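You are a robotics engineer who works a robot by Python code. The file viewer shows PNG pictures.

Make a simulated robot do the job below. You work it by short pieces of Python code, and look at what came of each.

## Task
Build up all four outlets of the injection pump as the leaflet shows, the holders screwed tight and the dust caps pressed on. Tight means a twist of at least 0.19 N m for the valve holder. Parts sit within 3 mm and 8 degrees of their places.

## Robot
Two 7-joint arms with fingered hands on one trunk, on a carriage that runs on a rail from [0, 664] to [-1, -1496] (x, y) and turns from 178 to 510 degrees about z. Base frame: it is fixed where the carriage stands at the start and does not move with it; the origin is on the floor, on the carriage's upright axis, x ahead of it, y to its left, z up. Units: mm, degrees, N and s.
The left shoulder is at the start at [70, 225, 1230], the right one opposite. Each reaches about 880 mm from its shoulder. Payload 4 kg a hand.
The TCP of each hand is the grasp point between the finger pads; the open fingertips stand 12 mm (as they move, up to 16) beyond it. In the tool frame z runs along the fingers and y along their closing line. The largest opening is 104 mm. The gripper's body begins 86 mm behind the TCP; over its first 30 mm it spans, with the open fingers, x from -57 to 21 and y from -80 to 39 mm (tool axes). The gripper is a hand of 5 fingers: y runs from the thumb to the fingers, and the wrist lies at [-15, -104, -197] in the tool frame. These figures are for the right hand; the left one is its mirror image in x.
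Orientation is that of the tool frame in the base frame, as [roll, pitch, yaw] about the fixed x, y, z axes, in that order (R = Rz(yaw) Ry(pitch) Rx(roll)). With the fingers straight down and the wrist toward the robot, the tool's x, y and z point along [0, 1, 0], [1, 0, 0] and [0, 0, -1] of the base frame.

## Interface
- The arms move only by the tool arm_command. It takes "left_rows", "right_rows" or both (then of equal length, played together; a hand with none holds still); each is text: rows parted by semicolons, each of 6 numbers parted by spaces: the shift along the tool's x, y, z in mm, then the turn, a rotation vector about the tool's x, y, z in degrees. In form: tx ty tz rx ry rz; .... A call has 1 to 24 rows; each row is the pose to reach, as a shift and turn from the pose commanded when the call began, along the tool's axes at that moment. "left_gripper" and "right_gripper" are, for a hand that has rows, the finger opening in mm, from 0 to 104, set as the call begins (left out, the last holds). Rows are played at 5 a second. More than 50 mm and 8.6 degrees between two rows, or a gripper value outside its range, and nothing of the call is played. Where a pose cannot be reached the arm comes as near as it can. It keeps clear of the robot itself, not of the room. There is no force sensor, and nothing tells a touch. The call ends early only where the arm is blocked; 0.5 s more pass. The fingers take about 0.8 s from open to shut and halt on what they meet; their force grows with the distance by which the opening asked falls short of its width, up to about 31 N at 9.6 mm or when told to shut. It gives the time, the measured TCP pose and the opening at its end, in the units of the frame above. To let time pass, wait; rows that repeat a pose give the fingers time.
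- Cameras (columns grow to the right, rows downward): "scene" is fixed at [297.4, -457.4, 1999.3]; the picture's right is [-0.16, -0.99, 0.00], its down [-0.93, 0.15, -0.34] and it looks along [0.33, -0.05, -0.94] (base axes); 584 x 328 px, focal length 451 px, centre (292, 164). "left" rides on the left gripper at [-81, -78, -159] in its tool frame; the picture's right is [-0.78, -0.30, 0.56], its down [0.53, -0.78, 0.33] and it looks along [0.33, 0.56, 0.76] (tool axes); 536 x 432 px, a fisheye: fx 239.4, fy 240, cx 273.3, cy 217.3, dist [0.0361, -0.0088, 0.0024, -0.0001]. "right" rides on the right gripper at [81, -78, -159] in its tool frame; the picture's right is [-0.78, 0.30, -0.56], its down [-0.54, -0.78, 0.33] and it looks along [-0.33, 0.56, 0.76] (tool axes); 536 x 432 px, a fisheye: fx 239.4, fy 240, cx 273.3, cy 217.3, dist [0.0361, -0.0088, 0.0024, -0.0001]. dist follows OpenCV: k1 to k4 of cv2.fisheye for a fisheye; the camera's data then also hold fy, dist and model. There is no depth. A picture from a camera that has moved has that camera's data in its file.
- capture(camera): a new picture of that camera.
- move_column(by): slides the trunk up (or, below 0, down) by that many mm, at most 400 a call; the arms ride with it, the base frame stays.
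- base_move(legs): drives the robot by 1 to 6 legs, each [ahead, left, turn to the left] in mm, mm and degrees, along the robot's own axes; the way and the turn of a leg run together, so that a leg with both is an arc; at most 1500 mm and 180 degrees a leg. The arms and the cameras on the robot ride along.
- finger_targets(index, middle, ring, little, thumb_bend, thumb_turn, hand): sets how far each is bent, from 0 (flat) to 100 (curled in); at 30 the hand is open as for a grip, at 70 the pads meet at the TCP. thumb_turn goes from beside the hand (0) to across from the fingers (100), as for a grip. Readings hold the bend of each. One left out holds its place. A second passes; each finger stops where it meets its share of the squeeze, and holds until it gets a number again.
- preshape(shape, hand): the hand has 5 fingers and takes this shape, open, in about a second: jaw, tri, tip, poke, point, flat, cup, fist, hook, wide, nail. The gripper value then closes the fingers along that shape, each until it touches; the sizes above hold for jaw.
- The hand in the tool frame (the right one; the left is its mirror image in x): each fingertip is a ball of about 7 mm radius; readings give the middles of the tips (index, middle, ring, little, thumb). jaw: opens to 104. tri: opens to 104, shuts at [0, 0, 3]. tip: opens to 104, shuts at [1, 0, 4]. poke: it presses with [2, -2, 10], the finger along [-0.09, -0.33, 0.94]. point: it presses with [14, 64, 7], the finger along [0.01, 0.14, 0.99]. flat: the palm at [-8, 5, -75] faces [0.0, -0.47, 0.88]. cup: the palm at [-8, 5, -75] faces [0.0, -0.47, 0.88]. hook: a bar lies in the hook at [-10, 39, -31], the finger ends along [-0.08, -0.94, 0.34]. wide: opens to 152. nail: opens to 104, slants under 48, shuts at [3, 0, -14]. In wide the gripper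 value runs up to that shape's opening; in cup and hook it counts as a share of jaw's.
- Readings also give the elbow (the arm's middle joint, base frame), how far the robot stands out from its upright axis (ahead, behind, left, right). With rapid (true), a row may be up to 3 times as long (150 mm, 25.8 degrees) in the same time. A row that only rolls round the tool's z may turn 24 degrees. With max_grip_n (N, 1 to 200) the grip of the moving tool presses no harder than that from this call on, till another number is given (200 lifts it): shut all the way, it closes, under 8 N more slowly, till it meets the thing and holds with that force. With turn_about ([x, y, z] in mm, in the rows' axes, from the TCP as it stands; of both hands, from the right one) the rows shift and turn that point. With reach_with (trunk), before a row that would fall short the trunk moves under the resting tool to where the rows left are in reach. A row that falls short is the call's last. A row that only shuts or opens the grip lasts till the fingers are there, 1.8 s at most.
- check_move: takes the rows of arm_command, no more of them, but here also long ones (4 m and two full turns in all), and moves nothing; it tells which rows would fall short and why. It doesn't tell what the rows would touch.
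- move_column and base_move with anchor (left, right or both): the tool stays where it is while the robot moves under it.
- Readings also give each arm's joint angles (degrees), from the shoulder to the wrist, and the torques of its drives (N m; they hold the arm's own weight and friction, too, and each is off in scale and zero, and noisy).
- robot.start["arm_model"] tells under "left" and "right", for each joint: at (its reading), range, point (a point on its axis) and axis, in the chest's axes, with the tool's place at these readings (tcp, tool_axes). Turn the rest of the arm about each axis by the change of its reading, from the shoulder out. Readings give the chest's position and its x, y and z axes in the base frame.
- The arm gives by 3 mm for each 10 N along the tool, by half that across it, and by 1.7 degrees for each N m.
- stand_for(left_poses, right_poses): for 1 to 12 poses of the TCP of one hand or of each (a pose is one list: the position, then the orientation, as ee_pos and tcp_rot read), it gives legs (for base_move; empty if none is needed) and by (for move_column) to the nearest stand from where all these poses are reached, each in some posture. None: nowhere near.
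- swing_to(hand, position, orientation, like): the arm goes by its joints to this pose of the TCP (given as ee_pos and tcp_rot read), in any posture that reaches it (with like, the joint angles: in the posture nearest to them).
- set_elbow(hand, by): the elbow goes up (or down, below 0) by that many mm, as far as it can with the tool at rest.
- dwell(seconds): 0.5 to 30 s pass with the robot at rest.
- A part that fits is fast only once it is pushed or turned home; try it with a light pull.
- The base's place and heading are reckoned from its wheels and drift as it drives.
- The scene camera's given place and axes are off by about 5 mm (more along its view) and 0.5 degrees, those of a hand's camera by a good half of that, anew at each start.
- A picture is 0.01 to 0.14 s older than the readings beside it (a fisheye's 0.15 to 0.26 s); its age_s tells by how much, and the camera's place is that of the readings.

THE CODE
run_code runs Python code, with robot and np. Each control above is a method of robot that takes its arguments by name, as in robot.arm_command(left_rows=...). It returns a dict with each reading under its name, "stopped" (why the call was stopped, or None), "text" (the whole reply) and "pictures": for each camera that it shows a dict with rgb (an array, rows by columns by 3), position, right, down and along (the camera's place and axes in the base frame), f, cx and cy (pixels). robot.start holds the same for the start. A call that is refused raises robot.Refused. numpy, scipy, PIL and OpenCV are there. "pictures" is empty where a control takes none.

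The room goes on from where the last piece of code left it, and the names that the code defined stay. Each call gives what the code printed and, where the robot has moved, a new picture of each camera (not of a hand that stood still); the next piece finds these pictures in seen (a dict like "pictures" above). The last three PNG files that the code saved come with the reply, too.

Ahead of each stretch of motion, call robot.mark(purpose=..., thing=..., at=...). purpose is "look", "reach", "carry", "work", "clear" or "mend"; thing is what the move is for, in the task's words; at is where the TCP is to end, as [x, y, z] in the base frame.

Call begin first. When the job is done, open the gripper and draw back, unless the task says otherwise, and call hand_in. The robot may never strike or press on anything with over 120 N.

Request:
begin()

```text
The code runs in /workdir/runs/start0.
time: 0.0
left_ee_pos: [512.2, -96.6, 1192.6]
left_tcp_rot: [-179.9, 0.0, 90.0]
left_gripper_width: 103.3
left_shape: jaw
left_bend: [30.0, 30.0, 30.0, 30.0, 30.0, 97.0]
left_fingertips: [[-6.0, 58.1, 2.8], [11.1, 58.9, 3.5], [28.3, 59.9, 0.0], [43.0, 57.6, -18.7], [0.6, -59.2, 1.6]]
left_joint angles: [91.6, -0.2, -63.7, 93.1, 52.5, -113.2, 76.8]
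left_joint torques: [16.24, -0.88, 7.54, -0.7, -0.54, 0.29, 0.04]
left_elbow: [407.9, 204.6, 1247.2]
right_ee_pos: [364.1, -467.5, 1209.8]
right_tcp_rot: [180.0, 0.1, 89.9]
right_gripper_width: 103.7
right_shape: jaw
right_bend: [30.0, 30.0, 30.0, 30.0, 30.0, 97.0]
right_fingertips: [[5.7, 57.3, 2.5], [-11.1, 59.0, 4.4], [-28.3, 59.0, 0.3], [-42.5, 57.0, -19.2], [-0.2, -59.4, 2.2]]
right_joint angles: [-2.0, 74.1, 53.4, 120.2, 85.7, -107.5, 18.0]
right_joint torques: [4.3, 13.6, 5.25, -0.43, -0.18, 0.69, 0.05]
right_elbow: [79.9, -558.1, 1150.9]
trunk travel left (down, up): [-725.0, 215.0]
robot x, y, heading: [1.1, 1.1, 0.1]
stands out: [588.0, 228.0, 884.0, 1716.0]
chest position: [-0.4, -0.2, 1230.2]
chest axes: [[1.0, 0.0, 0.0], [0.0, 1.0, 0.0], [0.0, 0.0, 1.0]]
at 0 s; pictures: scene, right, left
```

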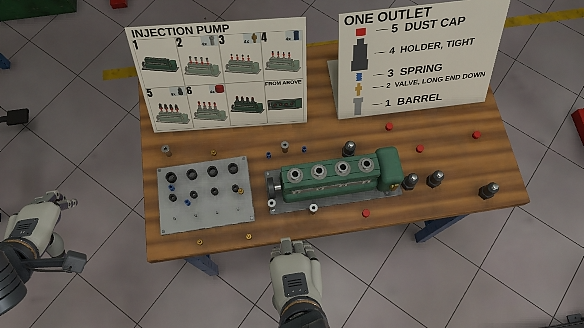

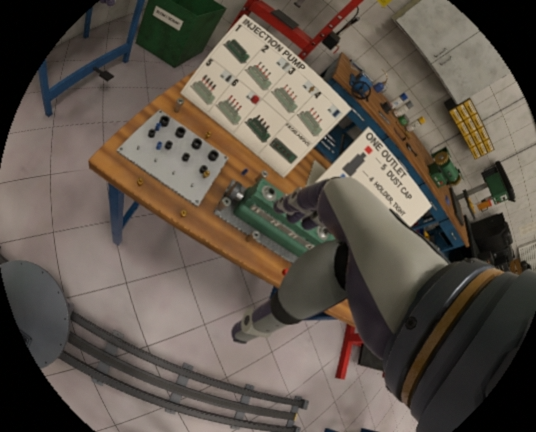

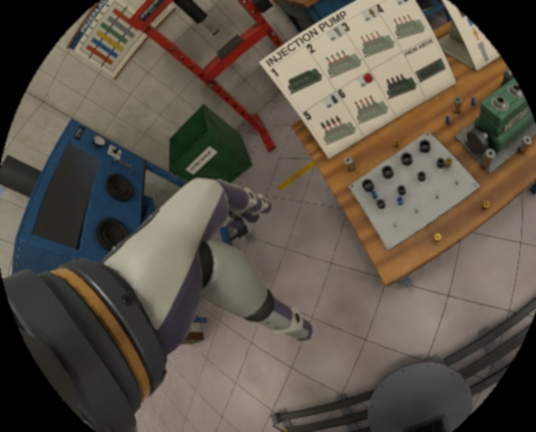

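```python
from PIL import Image
import cv2, json
print(robot.start.keys())
S=robot.start['pictures']
for k,v in S.items():
    print(k,{a:b for a,b in v.items() if a!='rgb'})
print(robot.start['arm_model'])
def crop(p,box,scale,name,interp=cv2.INTER_CUBIC):
    im=p['rgb'] if isinstance(p,dict) else p
    x0,y0,x1,y1=box
    c=cv2.resize(np.ascontiguousarray(im[y0:y1,x0:x1]),None,fx=scale,fy=scale,interpolation=interp)
    Image.fromarray(c).save(name)
crop(S['scene'],(120,0,320,140),6,'a.png')
crop(S['scene'],(140,130,340,260),7,'b.png')
crop(S['scene'],(320,100,540,240),6,'c.png')
```

```text
dict_keys(['stopped', 'text', 'time', 'left_ee_pos', 'left_tcp_rot', 'left_gripper_width', 'left_shape', 'left_bend', 'left_fingertips', 'left_joint angles', 'left_joint torques', 'left_elbow', 'right_ee_pos', 'right_tcp_rot', 'right_gripper_width', 'right_shape', 'right_bend', 'right_fingertips', 'right_joint angles', 'right_joint torques', 'right_elbow', 'trunk travel left (down, up)', 'robot x, y, heading', 'stands out', 'chest position', 'chest axes', 'pictures', 'arm_model'])
scene {'position': array([ 297.4, -457.4, 1999.3]), 'right': array([-0.1558, -0.9878,  0.    ]), 'down': array([-0.9301,  0.1467, -0.3367]), 'along': array([ 0.3326, -0.0525, -0.9416]), 'f': 450.6, 'cx': 292.0, 'cy': 164.0, 'age_s': 0.055}
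right {'position': array([ 284.8, -385.5, 1369.2]), 'right': array([ 0.2953, -0.7757,  0.5577]), 'down': array([-0.7766, -0.535 , -0.3328]), 'along': array([ 0.5565, -0.3348, -0.7604]), 'f': 239.4, 'cx': 273.3, 'cy': 217.3, 'fy': 240.0, 'dist': array([ 0.0361, -0.0088,  0.0024, -0.0001]), 'model': 'fisheye', 'age_s': 0.21}
left {'position': array([ 434.5, -177.5, 1353.1]), 'right': array([-0.2937, -0.7769, -0.5569]), 'down': array([-0.7767,  0.5337, -0.3348]), 'along': array([ 0.5572,  0.3342, -0.7602]), 'f': 239.4, 'cx': 273.3, 'cy': 217.3, 'fy': 240.0, 'dist': array([ 0.0361, -0.0088,  0.0024, -0.0001]), 'model': 'fisheye', 'age_s': 0.213}
{'left': {'at': [91.57, -0.25, -63.67, 93.06, 52.5, -113.21, 76.79], 'range': [[-66.0, 170.0], [-23.0, 147.0], [-147.0, 147.0], [2.0, 144.0], [-164.0, 164.0], [-115.0, 115.0], [-172.0, 172.0]], 'point': [[70.0, 155.0, 0.0], [70.0, 225.0, 0.0], [171.9, 224.5, 2.8], [409.5, 205.6, 18.2], [422.4, 112.9, 64.4], [407.3, -81.8, 160.4], [440.4, -81.8, 116.4]], 'axis': [[0.0, -1.0, 0.0], [-0.0274, 0.0, 0.9996], [-0.9996, 0.0043, -0.0274], [0.0226, -0.4435, -0.896], [0.0694, 0.8947, -0.4412], [-0.7775, -0.2286, -0.5859], [-0.6018, -0.0001, 0.7986]], 'slides': [False, False, False, False, False, False, False], 'tcp': [511.7, -96.8, -36.9], 'tool_axes': [[-0.0001, 1.0, 0.0], [1.0, 0.0001, 0.0], [0.0, 0.0, -1.0]]}, 'right': {'at': [-2.0, 74.15, 53.41, 120.18, 85.68, -107.5, 17.96], 'range': [[-66.0, 170.0], [-23.0, 147.0], [-147.0, 147.0], [2.0, 144.0], [-164.0, 164.0], [-115.0, 115.0], [-172.0, 172.0]], 'point': [[70.0, -155.0, 0.0], [70.0, -225.0, 0.0], [69.0, -323.1, -27.8], [79.2, -556.5, -77.8], [140.9, -545.2, 5.6], [259.0, -481.2, 176.7], [292.2, -481.3, 132.8]], 'axis': [[0.0, -1.0, 0.0], [-0.9994, 0.0, 0.0348], [-0.0095, -0.962, -0.273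], [-0.7824, -0.1629, 0.6011], [0.543, 0.294, 0.7866], [0.2451, -0.9514, 0.1865], [0.6027, -0.0012, -0.798]], 'slides': [False, False, False, False, False, False, False], 'tcp': [363.7, -466.5, -20.4], 'tool_axes': [[0.0011, 1.0, -0.0006], [1.0, -0.0011, 0.0011], [0.0011, -0.0006, -1.0]]}}
at 0 s; pictures: a.png, b.png, c.png
```

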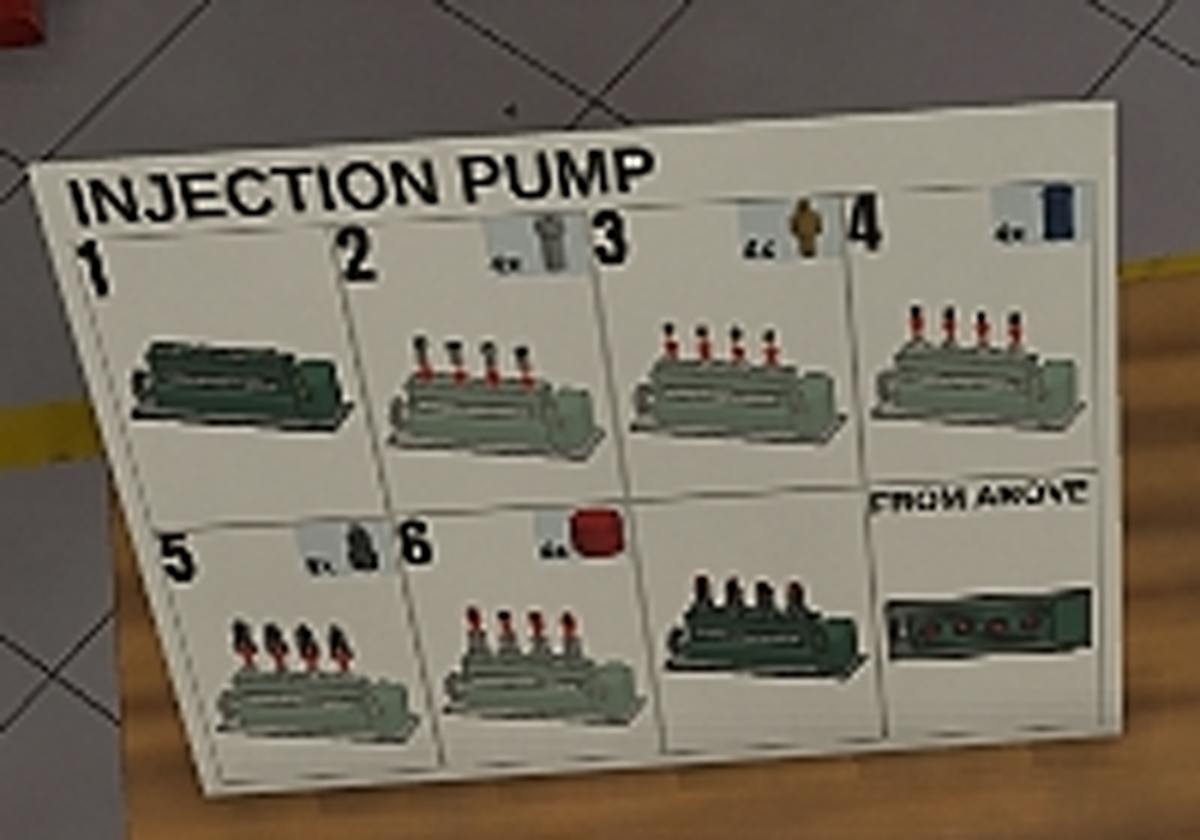

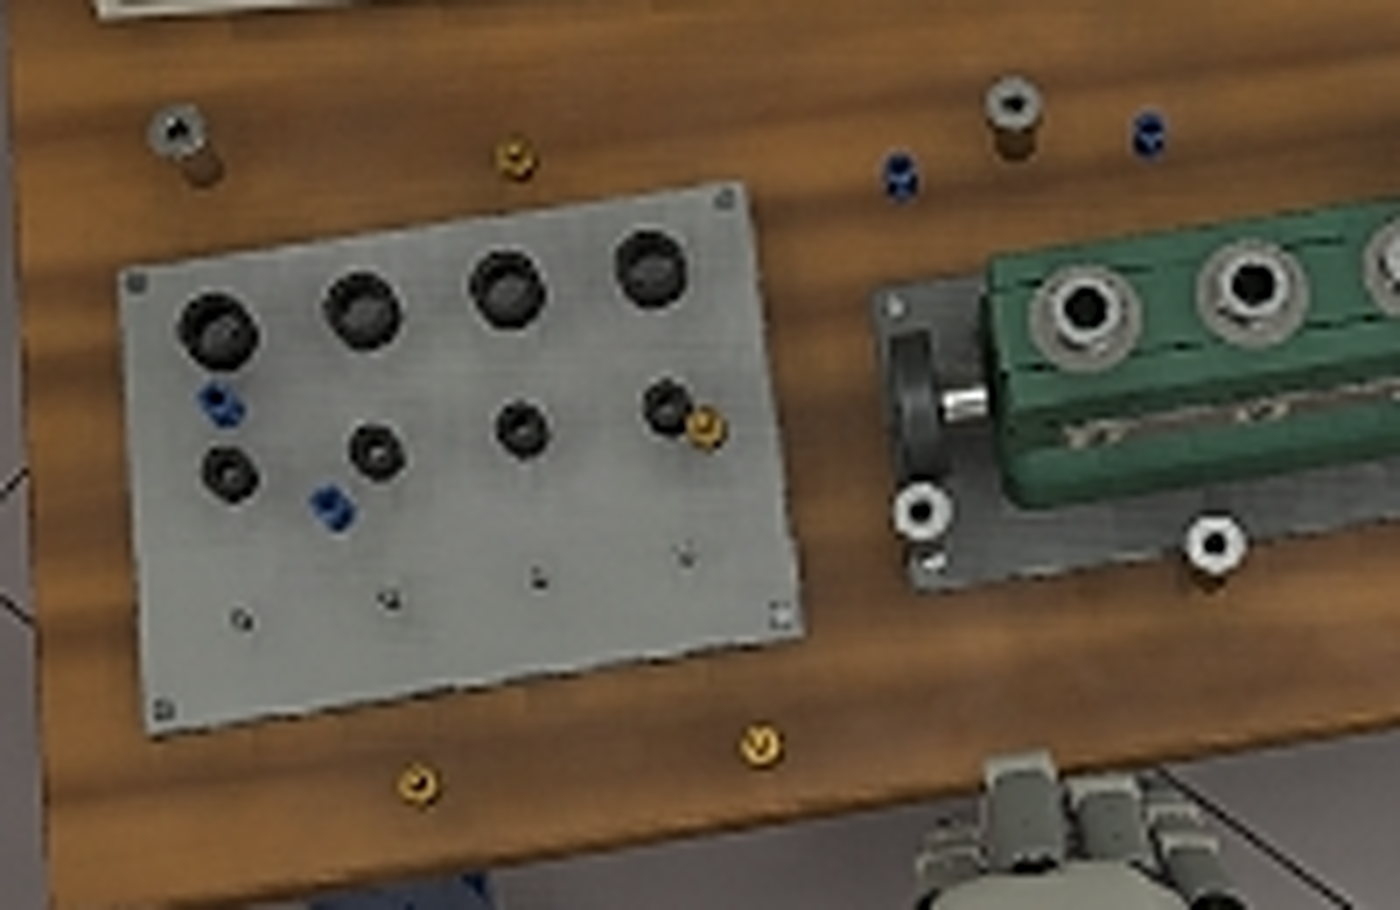

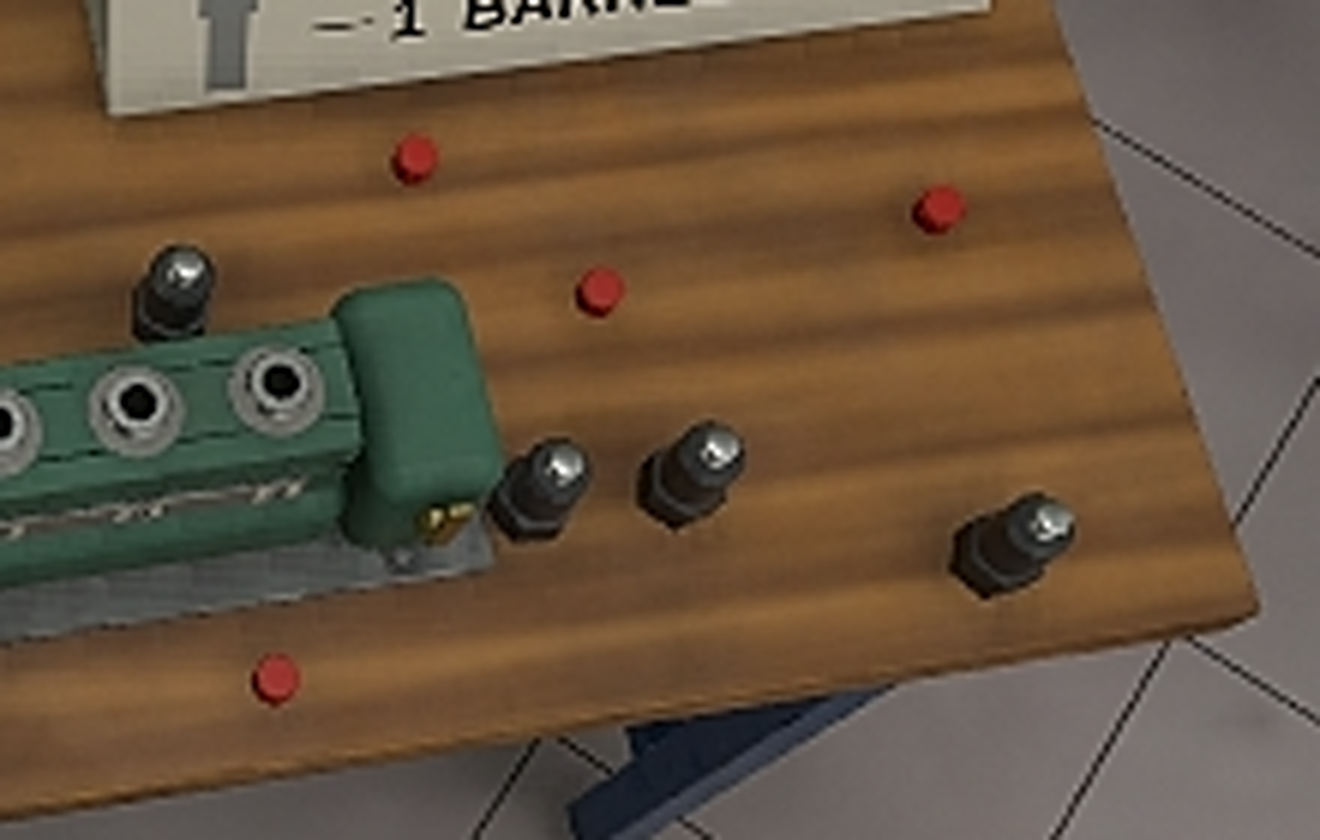

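```python
crop(S['scene'],(330,0,520,125),7,'a.png')
crop(S['left'],(330,60,536,290),5,'b.png')
crop(S['right'],(90,70,340,290),5,'c.png')
```

```text
at 0 s; pictures: a.png, b.png, c.png
```

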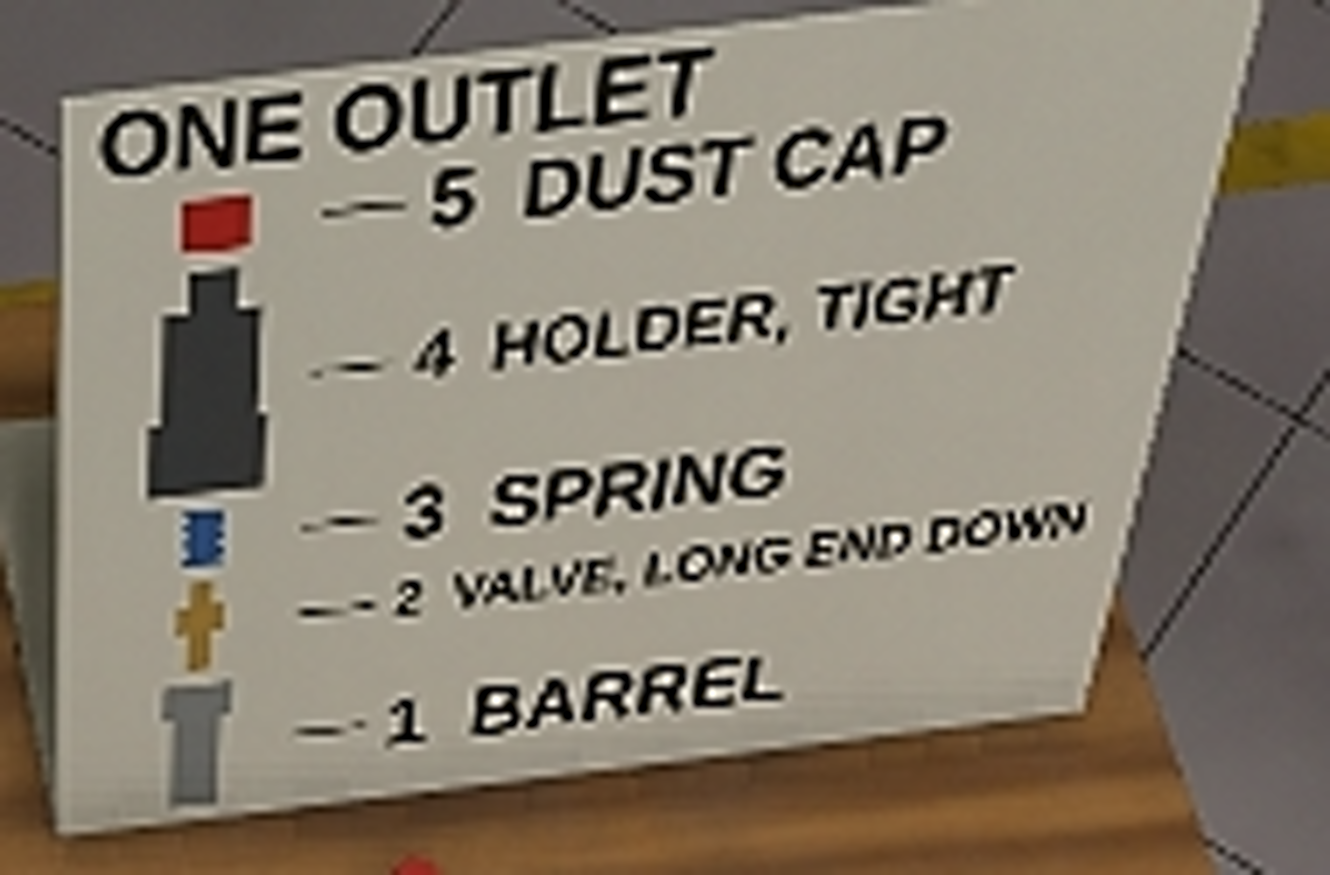

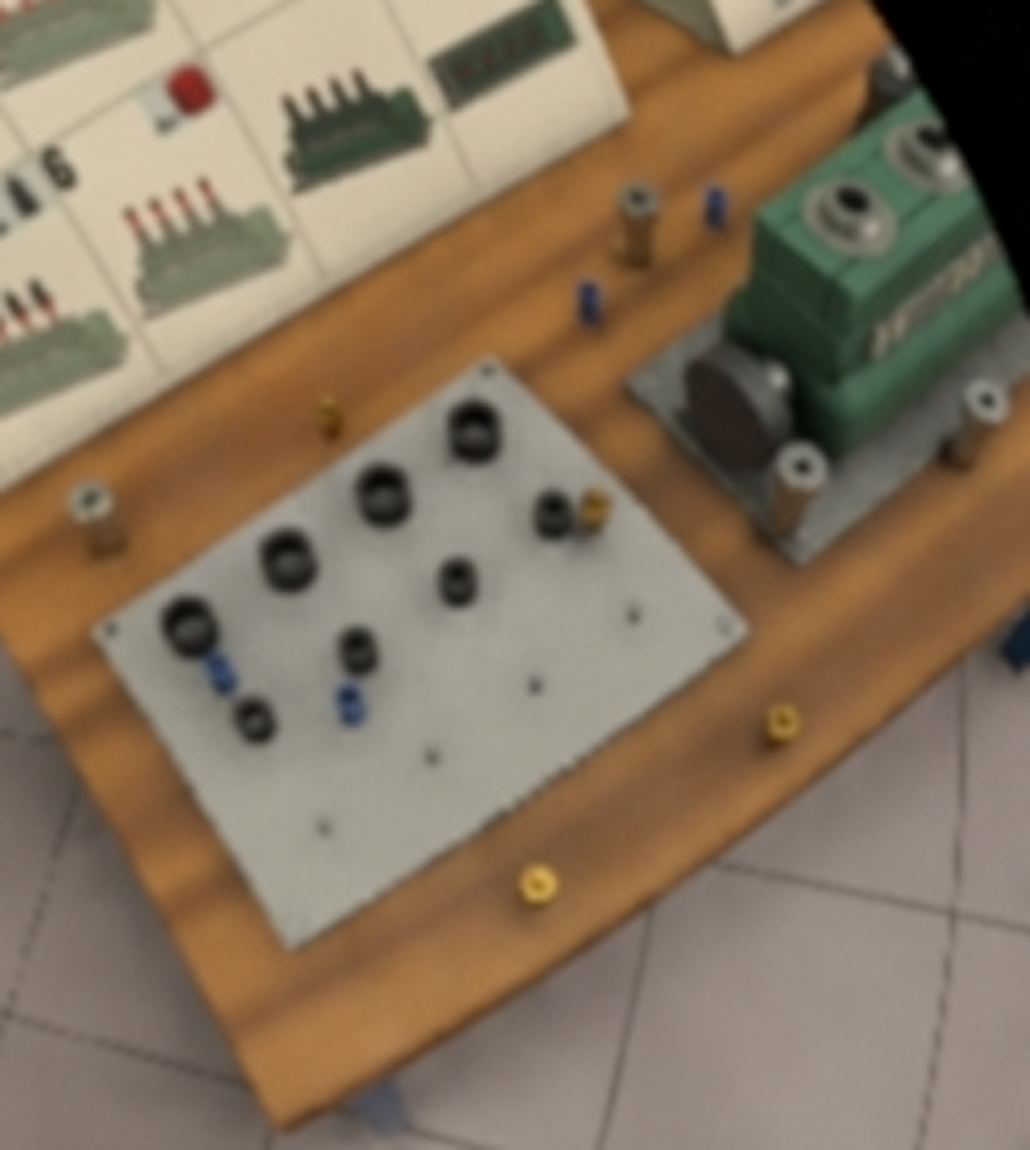

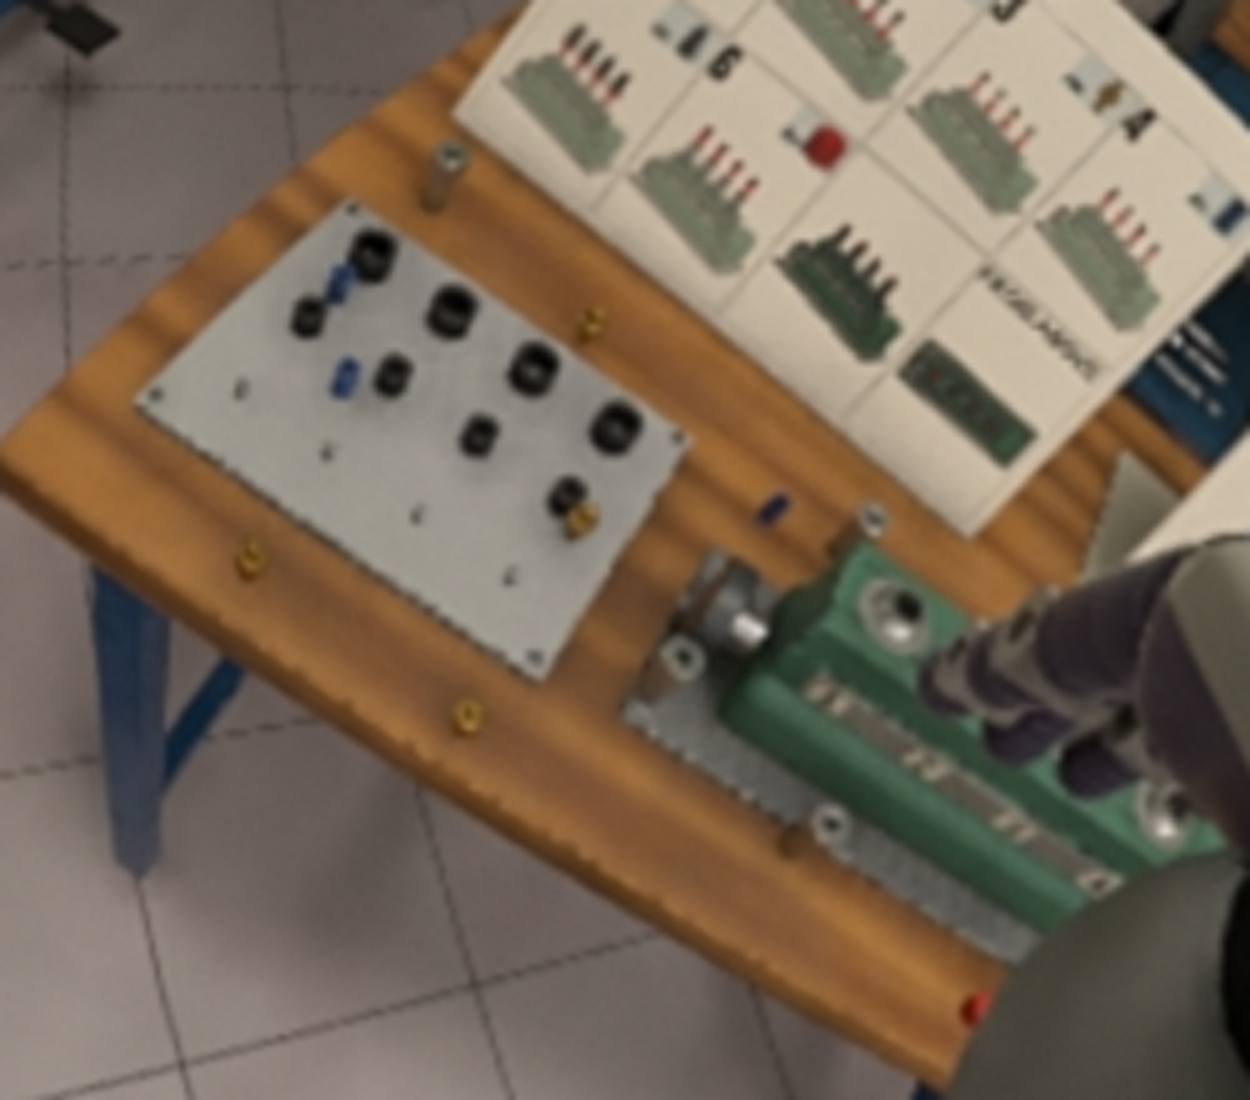

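```python
from scipy.spatial.transform import Rotation as Rot
from scipy.optimize import least_squares
np.set_printoptions(precision=2,suppress=True,linewidth=160)
def camR(p):
    M=np.array([p['right'],p['down'],p['along']]).T
    U,_,Vt=np.linalg.svd(M); return U@Vt
def ray(p,uv):
    u,v=uv
    x=(u-p['cx'])/p['f']; y=(v-p['cy'])/p.get('fy',p['f'])
    if p.get('model')=='fisheye':
        td=np.hypot(x,y); k=p['dist']; t=td
        for _ in range(20):
            t=td/(1+k[0]*t**2+k[1]*t**4+k[2]*t**6+k[3]*t**8)
        d=np.array([x/td*np.sin(t),y/td*np.sin(t),np.cos(t)]) if td>1e-9 else np.array([0,0,1.])
    else:
        d=np.array([x,y,1.]); d/=np.linalg.norm(d)
    return np.array(p['position'],float),camR(p)@d
def proj(p,X):
    X=np.asarray(X,float)
    c=(X-p['position'])@camR(p)
    if p.get('model')=='fisheye':
        r=np.hypot(c[...,0],c[...,1])+1e-12; t=np.arctan2(r,c[...,2]); k=p['dist']
        td=t*(1+k[0]*t**2+k[1]*t**4+k[2]*t**6+k[3]*t**8)
        return np.stack([p['cx']+p['f']*td*c[...,0]/r,p['cy']+p['fy']*td*c[...,1]/r],-1)
    return np.stack([p['cx']+p['f']*c[...,0]/c[...,2],p['cy']+p['f']*c[...,1]/c[...,2]],-1)
def tri(obs):
    A=np.zeros((3,3));b=np.zeros(3)
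    for p,uv in obs:
        o,d=ray(p,uv);M=np.eye(3)-np.outer(d,d);A+=M;b+=M@o
    X=np.linalg.solve(A,b)
    r=least_squares(lambda X:np.concatenate([proj(p,X)-uv for p,uv in obs]),X)
    return r.x,r.fun
def onz(p,uv,z):
    o,d=ray(p,uv);return o+d*(z-o[2])/d[2]
def uc(off,s,xy): return np.array(off)+(np.array(xy)+0.5)/s-0.5
sc={'A':(178,130),'B':(1014,102),'C':(921,511),'D':(1215,544),'P1':(1086,307),'P2':(1252,286),'V1':(516,158),'V2':(705,428),'V3':(419,784),'V4':(761,745),'S1':(222,404),'S2':(333,508),'S3':(900,177),'S4':(1149,135),'T1':(119,271),'T2':(742,182),'T3':(804,634),'T4':(148,735)}
le={'A':(91,499),'B':(638,199),'C':(802,466),'D':(986,402),'P1':(852,199),'P2':(933,139),'V1':(329,416),'V2':(594,508),'V3':(538,885),'V4':(781,722),'S1':(220,673),'S2':(350,704),'S3':(590,302),'S4':(715,207),'T1':(91,632),'T2':(494,355),'T3':(750,630),'T4':(290,950)}
ri={'A':(452,156),'B':(873,519),'C':(683,657),'D':(831,823),'P1':(907,603),'V1':(590,323),'V2':(581,519),'V3':(250,558),'V4':(468,716),'S1':(341,283),'S2':(345,378),'S3':(773,509),'T1':(350,199),'T2':(693,439),'T3':(541,681),'T4':(135,404)}
P0={}
for k in sc:
    o=[(S['scene'],uc((140,130),7,sc[k])),(S['left'],uc((330,60),5,le[k]))]
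    if k in ri:o.append((S['right'],uc((90,70),5,ri[k])))
    X,r=tri(o);P0[k]=X;print(k,X,r)
```

```text
A [ 783.94 -203.43  893.78] [ 3.24 -0.45 -0.49  1.61 -0.78 -2.52]
B [ 743.94 -514.33  897.24] [ 2.51 -0.07  0.79  1.29 -0.86 -3.19]
C [ 590.35 -458.24  907.  ] [ 2.92 -0.48  0.81  1.53 -0.95 -3.01]
D [ 563.7  -559.63  899.3 ] [ 2.58 -0.33  1.23  1.27 -1.16 -3.09]
P1 [ 632.54 -522.9   980.74] [ 2.51 -0.35  1.    1.19 -0.98 -2.94]
P2 [ 629.83 -572.86  988.78] [-0.17 -0.47  0.34  0.23]
V1 [ 762.17 -324.02  870.38] [ 2.71 -0.28  0.11  1.31 -0.82 -2.59]
V2 [ 640.6  -384.05  881.46] [ 2.91 -0.39  0.4   1.56 -0.76 -2.82]
V3 [ 528.74 -267.97  868.64] [ 3.71 -0.59 -0.34  2.06 -0.49 -2.56]
V4 [ 522.98 -390.48  872.26] [ 3.43 -0.6   0.49  2.08 -0.65 -3.09]
S1 [ 682.21 -207.27  871.4 ] [ 3.15 -0.87 -0.23  1.52 -1.12 -2.23]
S2 [ 635.03 -245.66  872.66] [ 3.35 -0.77 -0.18  1.78 -0.84 -2.48]
S3 [ 732.4  -467.99  867.25] [ 2.52 -0.15  0.64  1.3  -0.84 -2.98]
S4 [ 731.89 -557.4   877.65] [-0.11 -0.22  0.19  0.12]
T1 [ 746.64 -168.17  856.51] [ 2.99 -0.79 -0.38  1.51 -1.06 -2.14]
T2 [ 739.01 -408.73  868.14] [ 2.87 -0.04  0.3   1.28 -0.9  -2.97]
T3 [ 562.94 -410.29  863.27] [ 3.28 -0.6   0.64  1.77 -1.   -3.08]
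T4 [ 565.78 -169.08  853.31] [ 3.66 -0.81 -0.88  1.75 -0.87 -1.9 ]
at 0 s; pictures: none, as the robot has not moved
```

```python
AM=robot.start['arm_model']
def fk(side,q,full=False):
    m=AM[side];R=np.eye(3);t=np.zeros(3);pts=[]
    for i in range(7):
        a=np.array(m['axis'][i]);a=a/np.linalg.norm(a);p=np.array(m['point'][i])
        pts.append(R@p+t)
        Ri=Rot.from_rotvec(a*np.radians(q[i]-m['at'][i])).as_matrix()
        t=R@(p-Ri@p)+t;R=R@Ri
    T=np.array(m['tool_axes']).T
    out=(R@np.array(m['tcp'])+t,R@T)
    return out+(np.array(pts),) if full else out
def Rdown(yaw,tilt=0,side=0):
    # yaw 0: wrist toward the robot; tilt: about tool x; side: about tool y
    return Rot.from_euler('xyz',[180,0,90+yaw],degrees=True).as_matrix()@Rot.from_rotvec(np.radians([tilt,side,0])).as_matrix()
def ik(side,p,R,q0=None,w=0.02):
    m=AM[side];lo=np.array(m['range'])[:,0]+3;hi=np.array(m['range'])[:,1]-3
    q0=np.clip(np.array(q0 if q0 is not None else [40,25,0,70,0,0,0],float),lo+1,hi-1)
    def f(q):
        P,Rr=fk(side,q)
        return np.concatenate([P-p,200*Rot.from_matrix(Rr@R.T).as_rotvec(),w*(q-q0)])
    r=least_squares(f,q0,bounds=(lo,hi),max_nfev=60)
    return r.x,np.linalg.norm(r.fun[:6])
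sc2={'P3':((320,100),6,(138,403),985),'P4':((320,100),6,(281,382),985),'H1':((320,100),6,(184,268),925),'H2':((320,100),6,(563,463),925),'H3':((320,100),6,(718,447),925),'H4':((320,100),6,(1050,520),925),'K1':((320,100),6,(416,156),872),'K2':((320,100),6,(601,289),872),'K3':((320,100),6,(941,206),872),'K4':((320,100),6,(277,677),872),
'P1':((140,130),7,sc['P1'],985),'P2':((140,130),7,sc['P2'],985)}
for k,(off,s,xy,z) in sc2.items():
    P0[k]=onz(S['scene'],uc(off,s,xy),z);print(k,P0[k])
for uv in [(154,132),(305,120),(338,119),(484,102),(148,261),(529,202)]:print(uv,onz(S['scene'],uv,858))
print(tri([(S['scene'],(124.7,27.3)),(S['left'],(260,62)),(S['right'],(187,98))]))
print(tri([(S['scene'],(305.5,17)),(S['right'],(351,104))]))
for side,keys in [('left',['A','B','C','D','V1','V3','S1','P1','P4']),('right',['H1','H2','H4','K1','K3','K4','P1','P4'])]:
  for k in keys:
    out=[]
    for yaw in range(-120,121,30):
        q,e=ik(side,P0[k]-np.array([0,-560,1230]),Rdown(yaw),q0=[40,25,0,70,0,0,0])
        out.append('%4d'%e)
    print(side,k,' '.join(out))
```

```text
P3 [ 629.99 -632.03  985.  ]
P4 [ 629.82 -690.06  985.  ]
H1 [ 706.82 -673.69  925.  ]
H2 [ 595.92 -812.62  925.  ]
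H3 [ 592.67 -878.45  925.  ]
H4 [  540.26 -1006.01   925.  ]
K1 [ 764.65 -800.    872.  ]
K2 [ 687.9  -867.12  872.  ]
K3 [  703.28 -1029.62   872.  ]
K4 [ 536.23 -686.12  872.  ]
P1 [ 631.2  -516.59  985.  ]
P2 [ 629.84 -573.49  985.  ]
(154, 132) [ 852.52 -159.4   858.  ]
(305, 120) [ 823.54 -577.09  858.  ]
(338, 119) [ 812.23 -668.53  858.  ]
(484, 102) [  799.91 -1086.59   858.  ]
(148, 261) [ 502.42 -125.65  858.  ]
(529, 202) [  500.02 -1115.89   858.  ]
(array([1270.5 , -110.15,  794.95]), array([ 12.46,  -3.74,  16.49,  49.69,  31.55, -43.88]))
(array([ 959.09, -594.45, 1127.13]), array([ 0.37,  0.08, -0.25, -0.4 ]))
left A  106   78   44   10    0    0    2   35   70
left B   64   30    0    0    0    0   10   46   77
left C    0    0    0    0    0    0    0   29   36
left D    0    0    0    0    0    0    7   60    0
left V1   79   49   14    0    0    0    0   28   62
left V3    0    0    0    0    0    0    0    0    4
left S1   44   17    0    0    0    0    0    0    7
left P1    0    0    0    0    0    0    9    0    2
left P4   14    0    0    0    0    0   22   53   74
right H1   36    3    0    0    0    0    0    0   33
right H2   21    0    0    0    0    0    0    0    0
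right H4    0    0    0    0    0    0    0    0    0
right K1   63   29    0    0    0    0   15   51   81
right K3   30    0    0    0    0    0   29   61   84
right K4   72   20    0    0    0    0    0    0    0
right P1   34    9   17    0    0    0    0    0    0
right P4   20   36    0    0    0    0    0    0    0
at 0 s; pictures: none, as the robot has not moved
```

```python
import copy,pickle,time
LOG=[]   # pictures with readings
def brief(r,side=None):
    for s in ([side] if side else ['left','right']):
        print(s,r[s+'_ee_pos'],r[s+'_tcp_rot'],'w',r[s+'_gripper_width'],'q',r[s+'_joint angles'])
    print('t',r['time'],'stopped',r['stopped'],'chest',r['chest position'],'base',r['robot x, y, heading'])
robot.mark(purpose='reach',thing='barrel',at=[512,-667,1193])
r=robot.base_move(legs=[[0,-570,0]])
print(r['text']);print(r['pictures'].keys())
```

```text
time: 3.1
left_ee_pos: [509.3, -670.2, 1192.7]
left_tcp_rot: [180.0, -0.1, 89.5]
left_gripper_width: 103.3
left_shape: jaw
left_bend: [30.0, 30.0, 30.0, 30.0, 30.0, 97.0]
left_fingertips: [[-6.0, 58.1, 2.8], [11.1, 58.9, 3.5], [28.3, 59.9, 0.0], [43.0, 57.6, -18.7], [0.6, -59.2, 1.6]]
left_joint angles: [91.6, -0.3, -63.7, 93.0, 52.5, -113.2, 76.8]
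left_joint torques: [16.28, -0.36, 7.75, -0.4, -0.55, 0.25, 0.04]
left_elbow: [410.5, -364.7, 1248.6]
right_ee_pos: [359.7, -1038.2, 1209.1]
right_tcp_rot: [-179.9, -0.1, 89.4]
right_gripper_width: 103.7
right_shape: jaw
right_bend: [30.0, 30.0, 30.0, 30.0, 30.0, 97.0]
right_fingertips: [[5.7, 57.3, 2.5], [-11.1, 59.0, 4.4], [-28.3, 59.0, 0.3], [-42.5, 57.0, -19.2], [-0.2, -59.4, 2.2]]
right_joint angles: [-2.0, 74.1, 53.4, 120.2, 85.7, -107.5, 18.0]
right_joint torques: [4.03, 14.11, 5.03, -0.06, -0.14, 0.71, 0.07]
right_elbow: [74.1, -1123.3, 1150.4]
trunk travel left (down, up): [-725.0, 215.0]
robot x, y, heading: [-1.2, -568.2, -0.5]
stands out: [588.0, 228.0, 1452.0, 1150.0]
chest position: [-0.6, -569.3, 1231.2]
chest axes: [[1.0, -0.0087, -0.0002], [0.0087, 1.0, 0.0016], [0.0002, -0.0016, 1.0]]
dict_keys([])
at 3 s; pictures: scene, right, left
```

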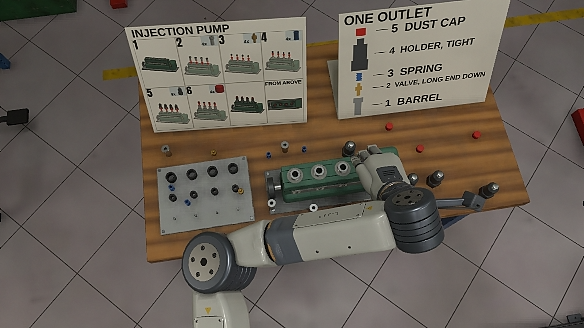

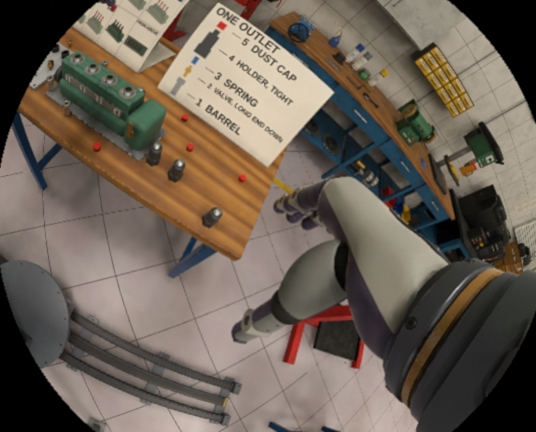

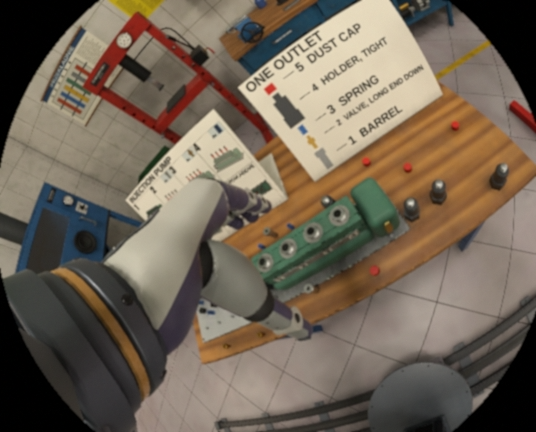

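```python
def keep(name,pics,r):
    for k,v in pics.items():
        d=dict(v);d['cam']=k;d['r']={a:b for a,b in r.items() if a not in('pictures','text','arm_model')};PIC[name+'_'+k[0]]=d
PIC={}
keep('0',S,robot.start);keep('1',seen,r)
for k in ['1_l','1_r']:print({a:b for a,b in PIC[k].items() if a not in('rgb','r')})
crop(PIC['1_l'],(230,140,430,310),7,'a.png')
crop(PIC['1_l'],(230,0,536,230),5,'b.png')
crop(PIC['1_r'],(30,30,270,240),6,'c.png')
```

```text
{'position': array([ 432.7, -749.8, 1352.3]), 'right': array([-0.3 , -0.77, -0.56]), 'down': array([-0.77,  0.54, -0.33]), 'along': array([ 0.56,  0.33, -0.76]), 'f': 239.4, 'cx': 273.3, 'cy': 217.3, 'fy': 240.0, 'dist': array([ 0.04, -0.01,  0.  , -0.  ]), 'model': 'fisheye', 'age_s': 0.214, 'cam': 'left'}
{'position': array([ 281.9, -955.7, 1367.7]), 'right': array([ 0.29, -0.78,  0.55]), 'down': array([-0.78, -0.53, -0.33]), 'along': array([ 0.55, -0.34, -0.76]), 'f': 239.4, 'cx': 273.3, 'cy': 217.3, 'fy': 240.0, 'dist': array([ 0.04, -0.01,  0.  , -0.  ]), 'model': 'fisheye', 'age_s': 0.211, 'cam': 'right'}
at 3 s; pictures: a.png, b.png, c.png
```

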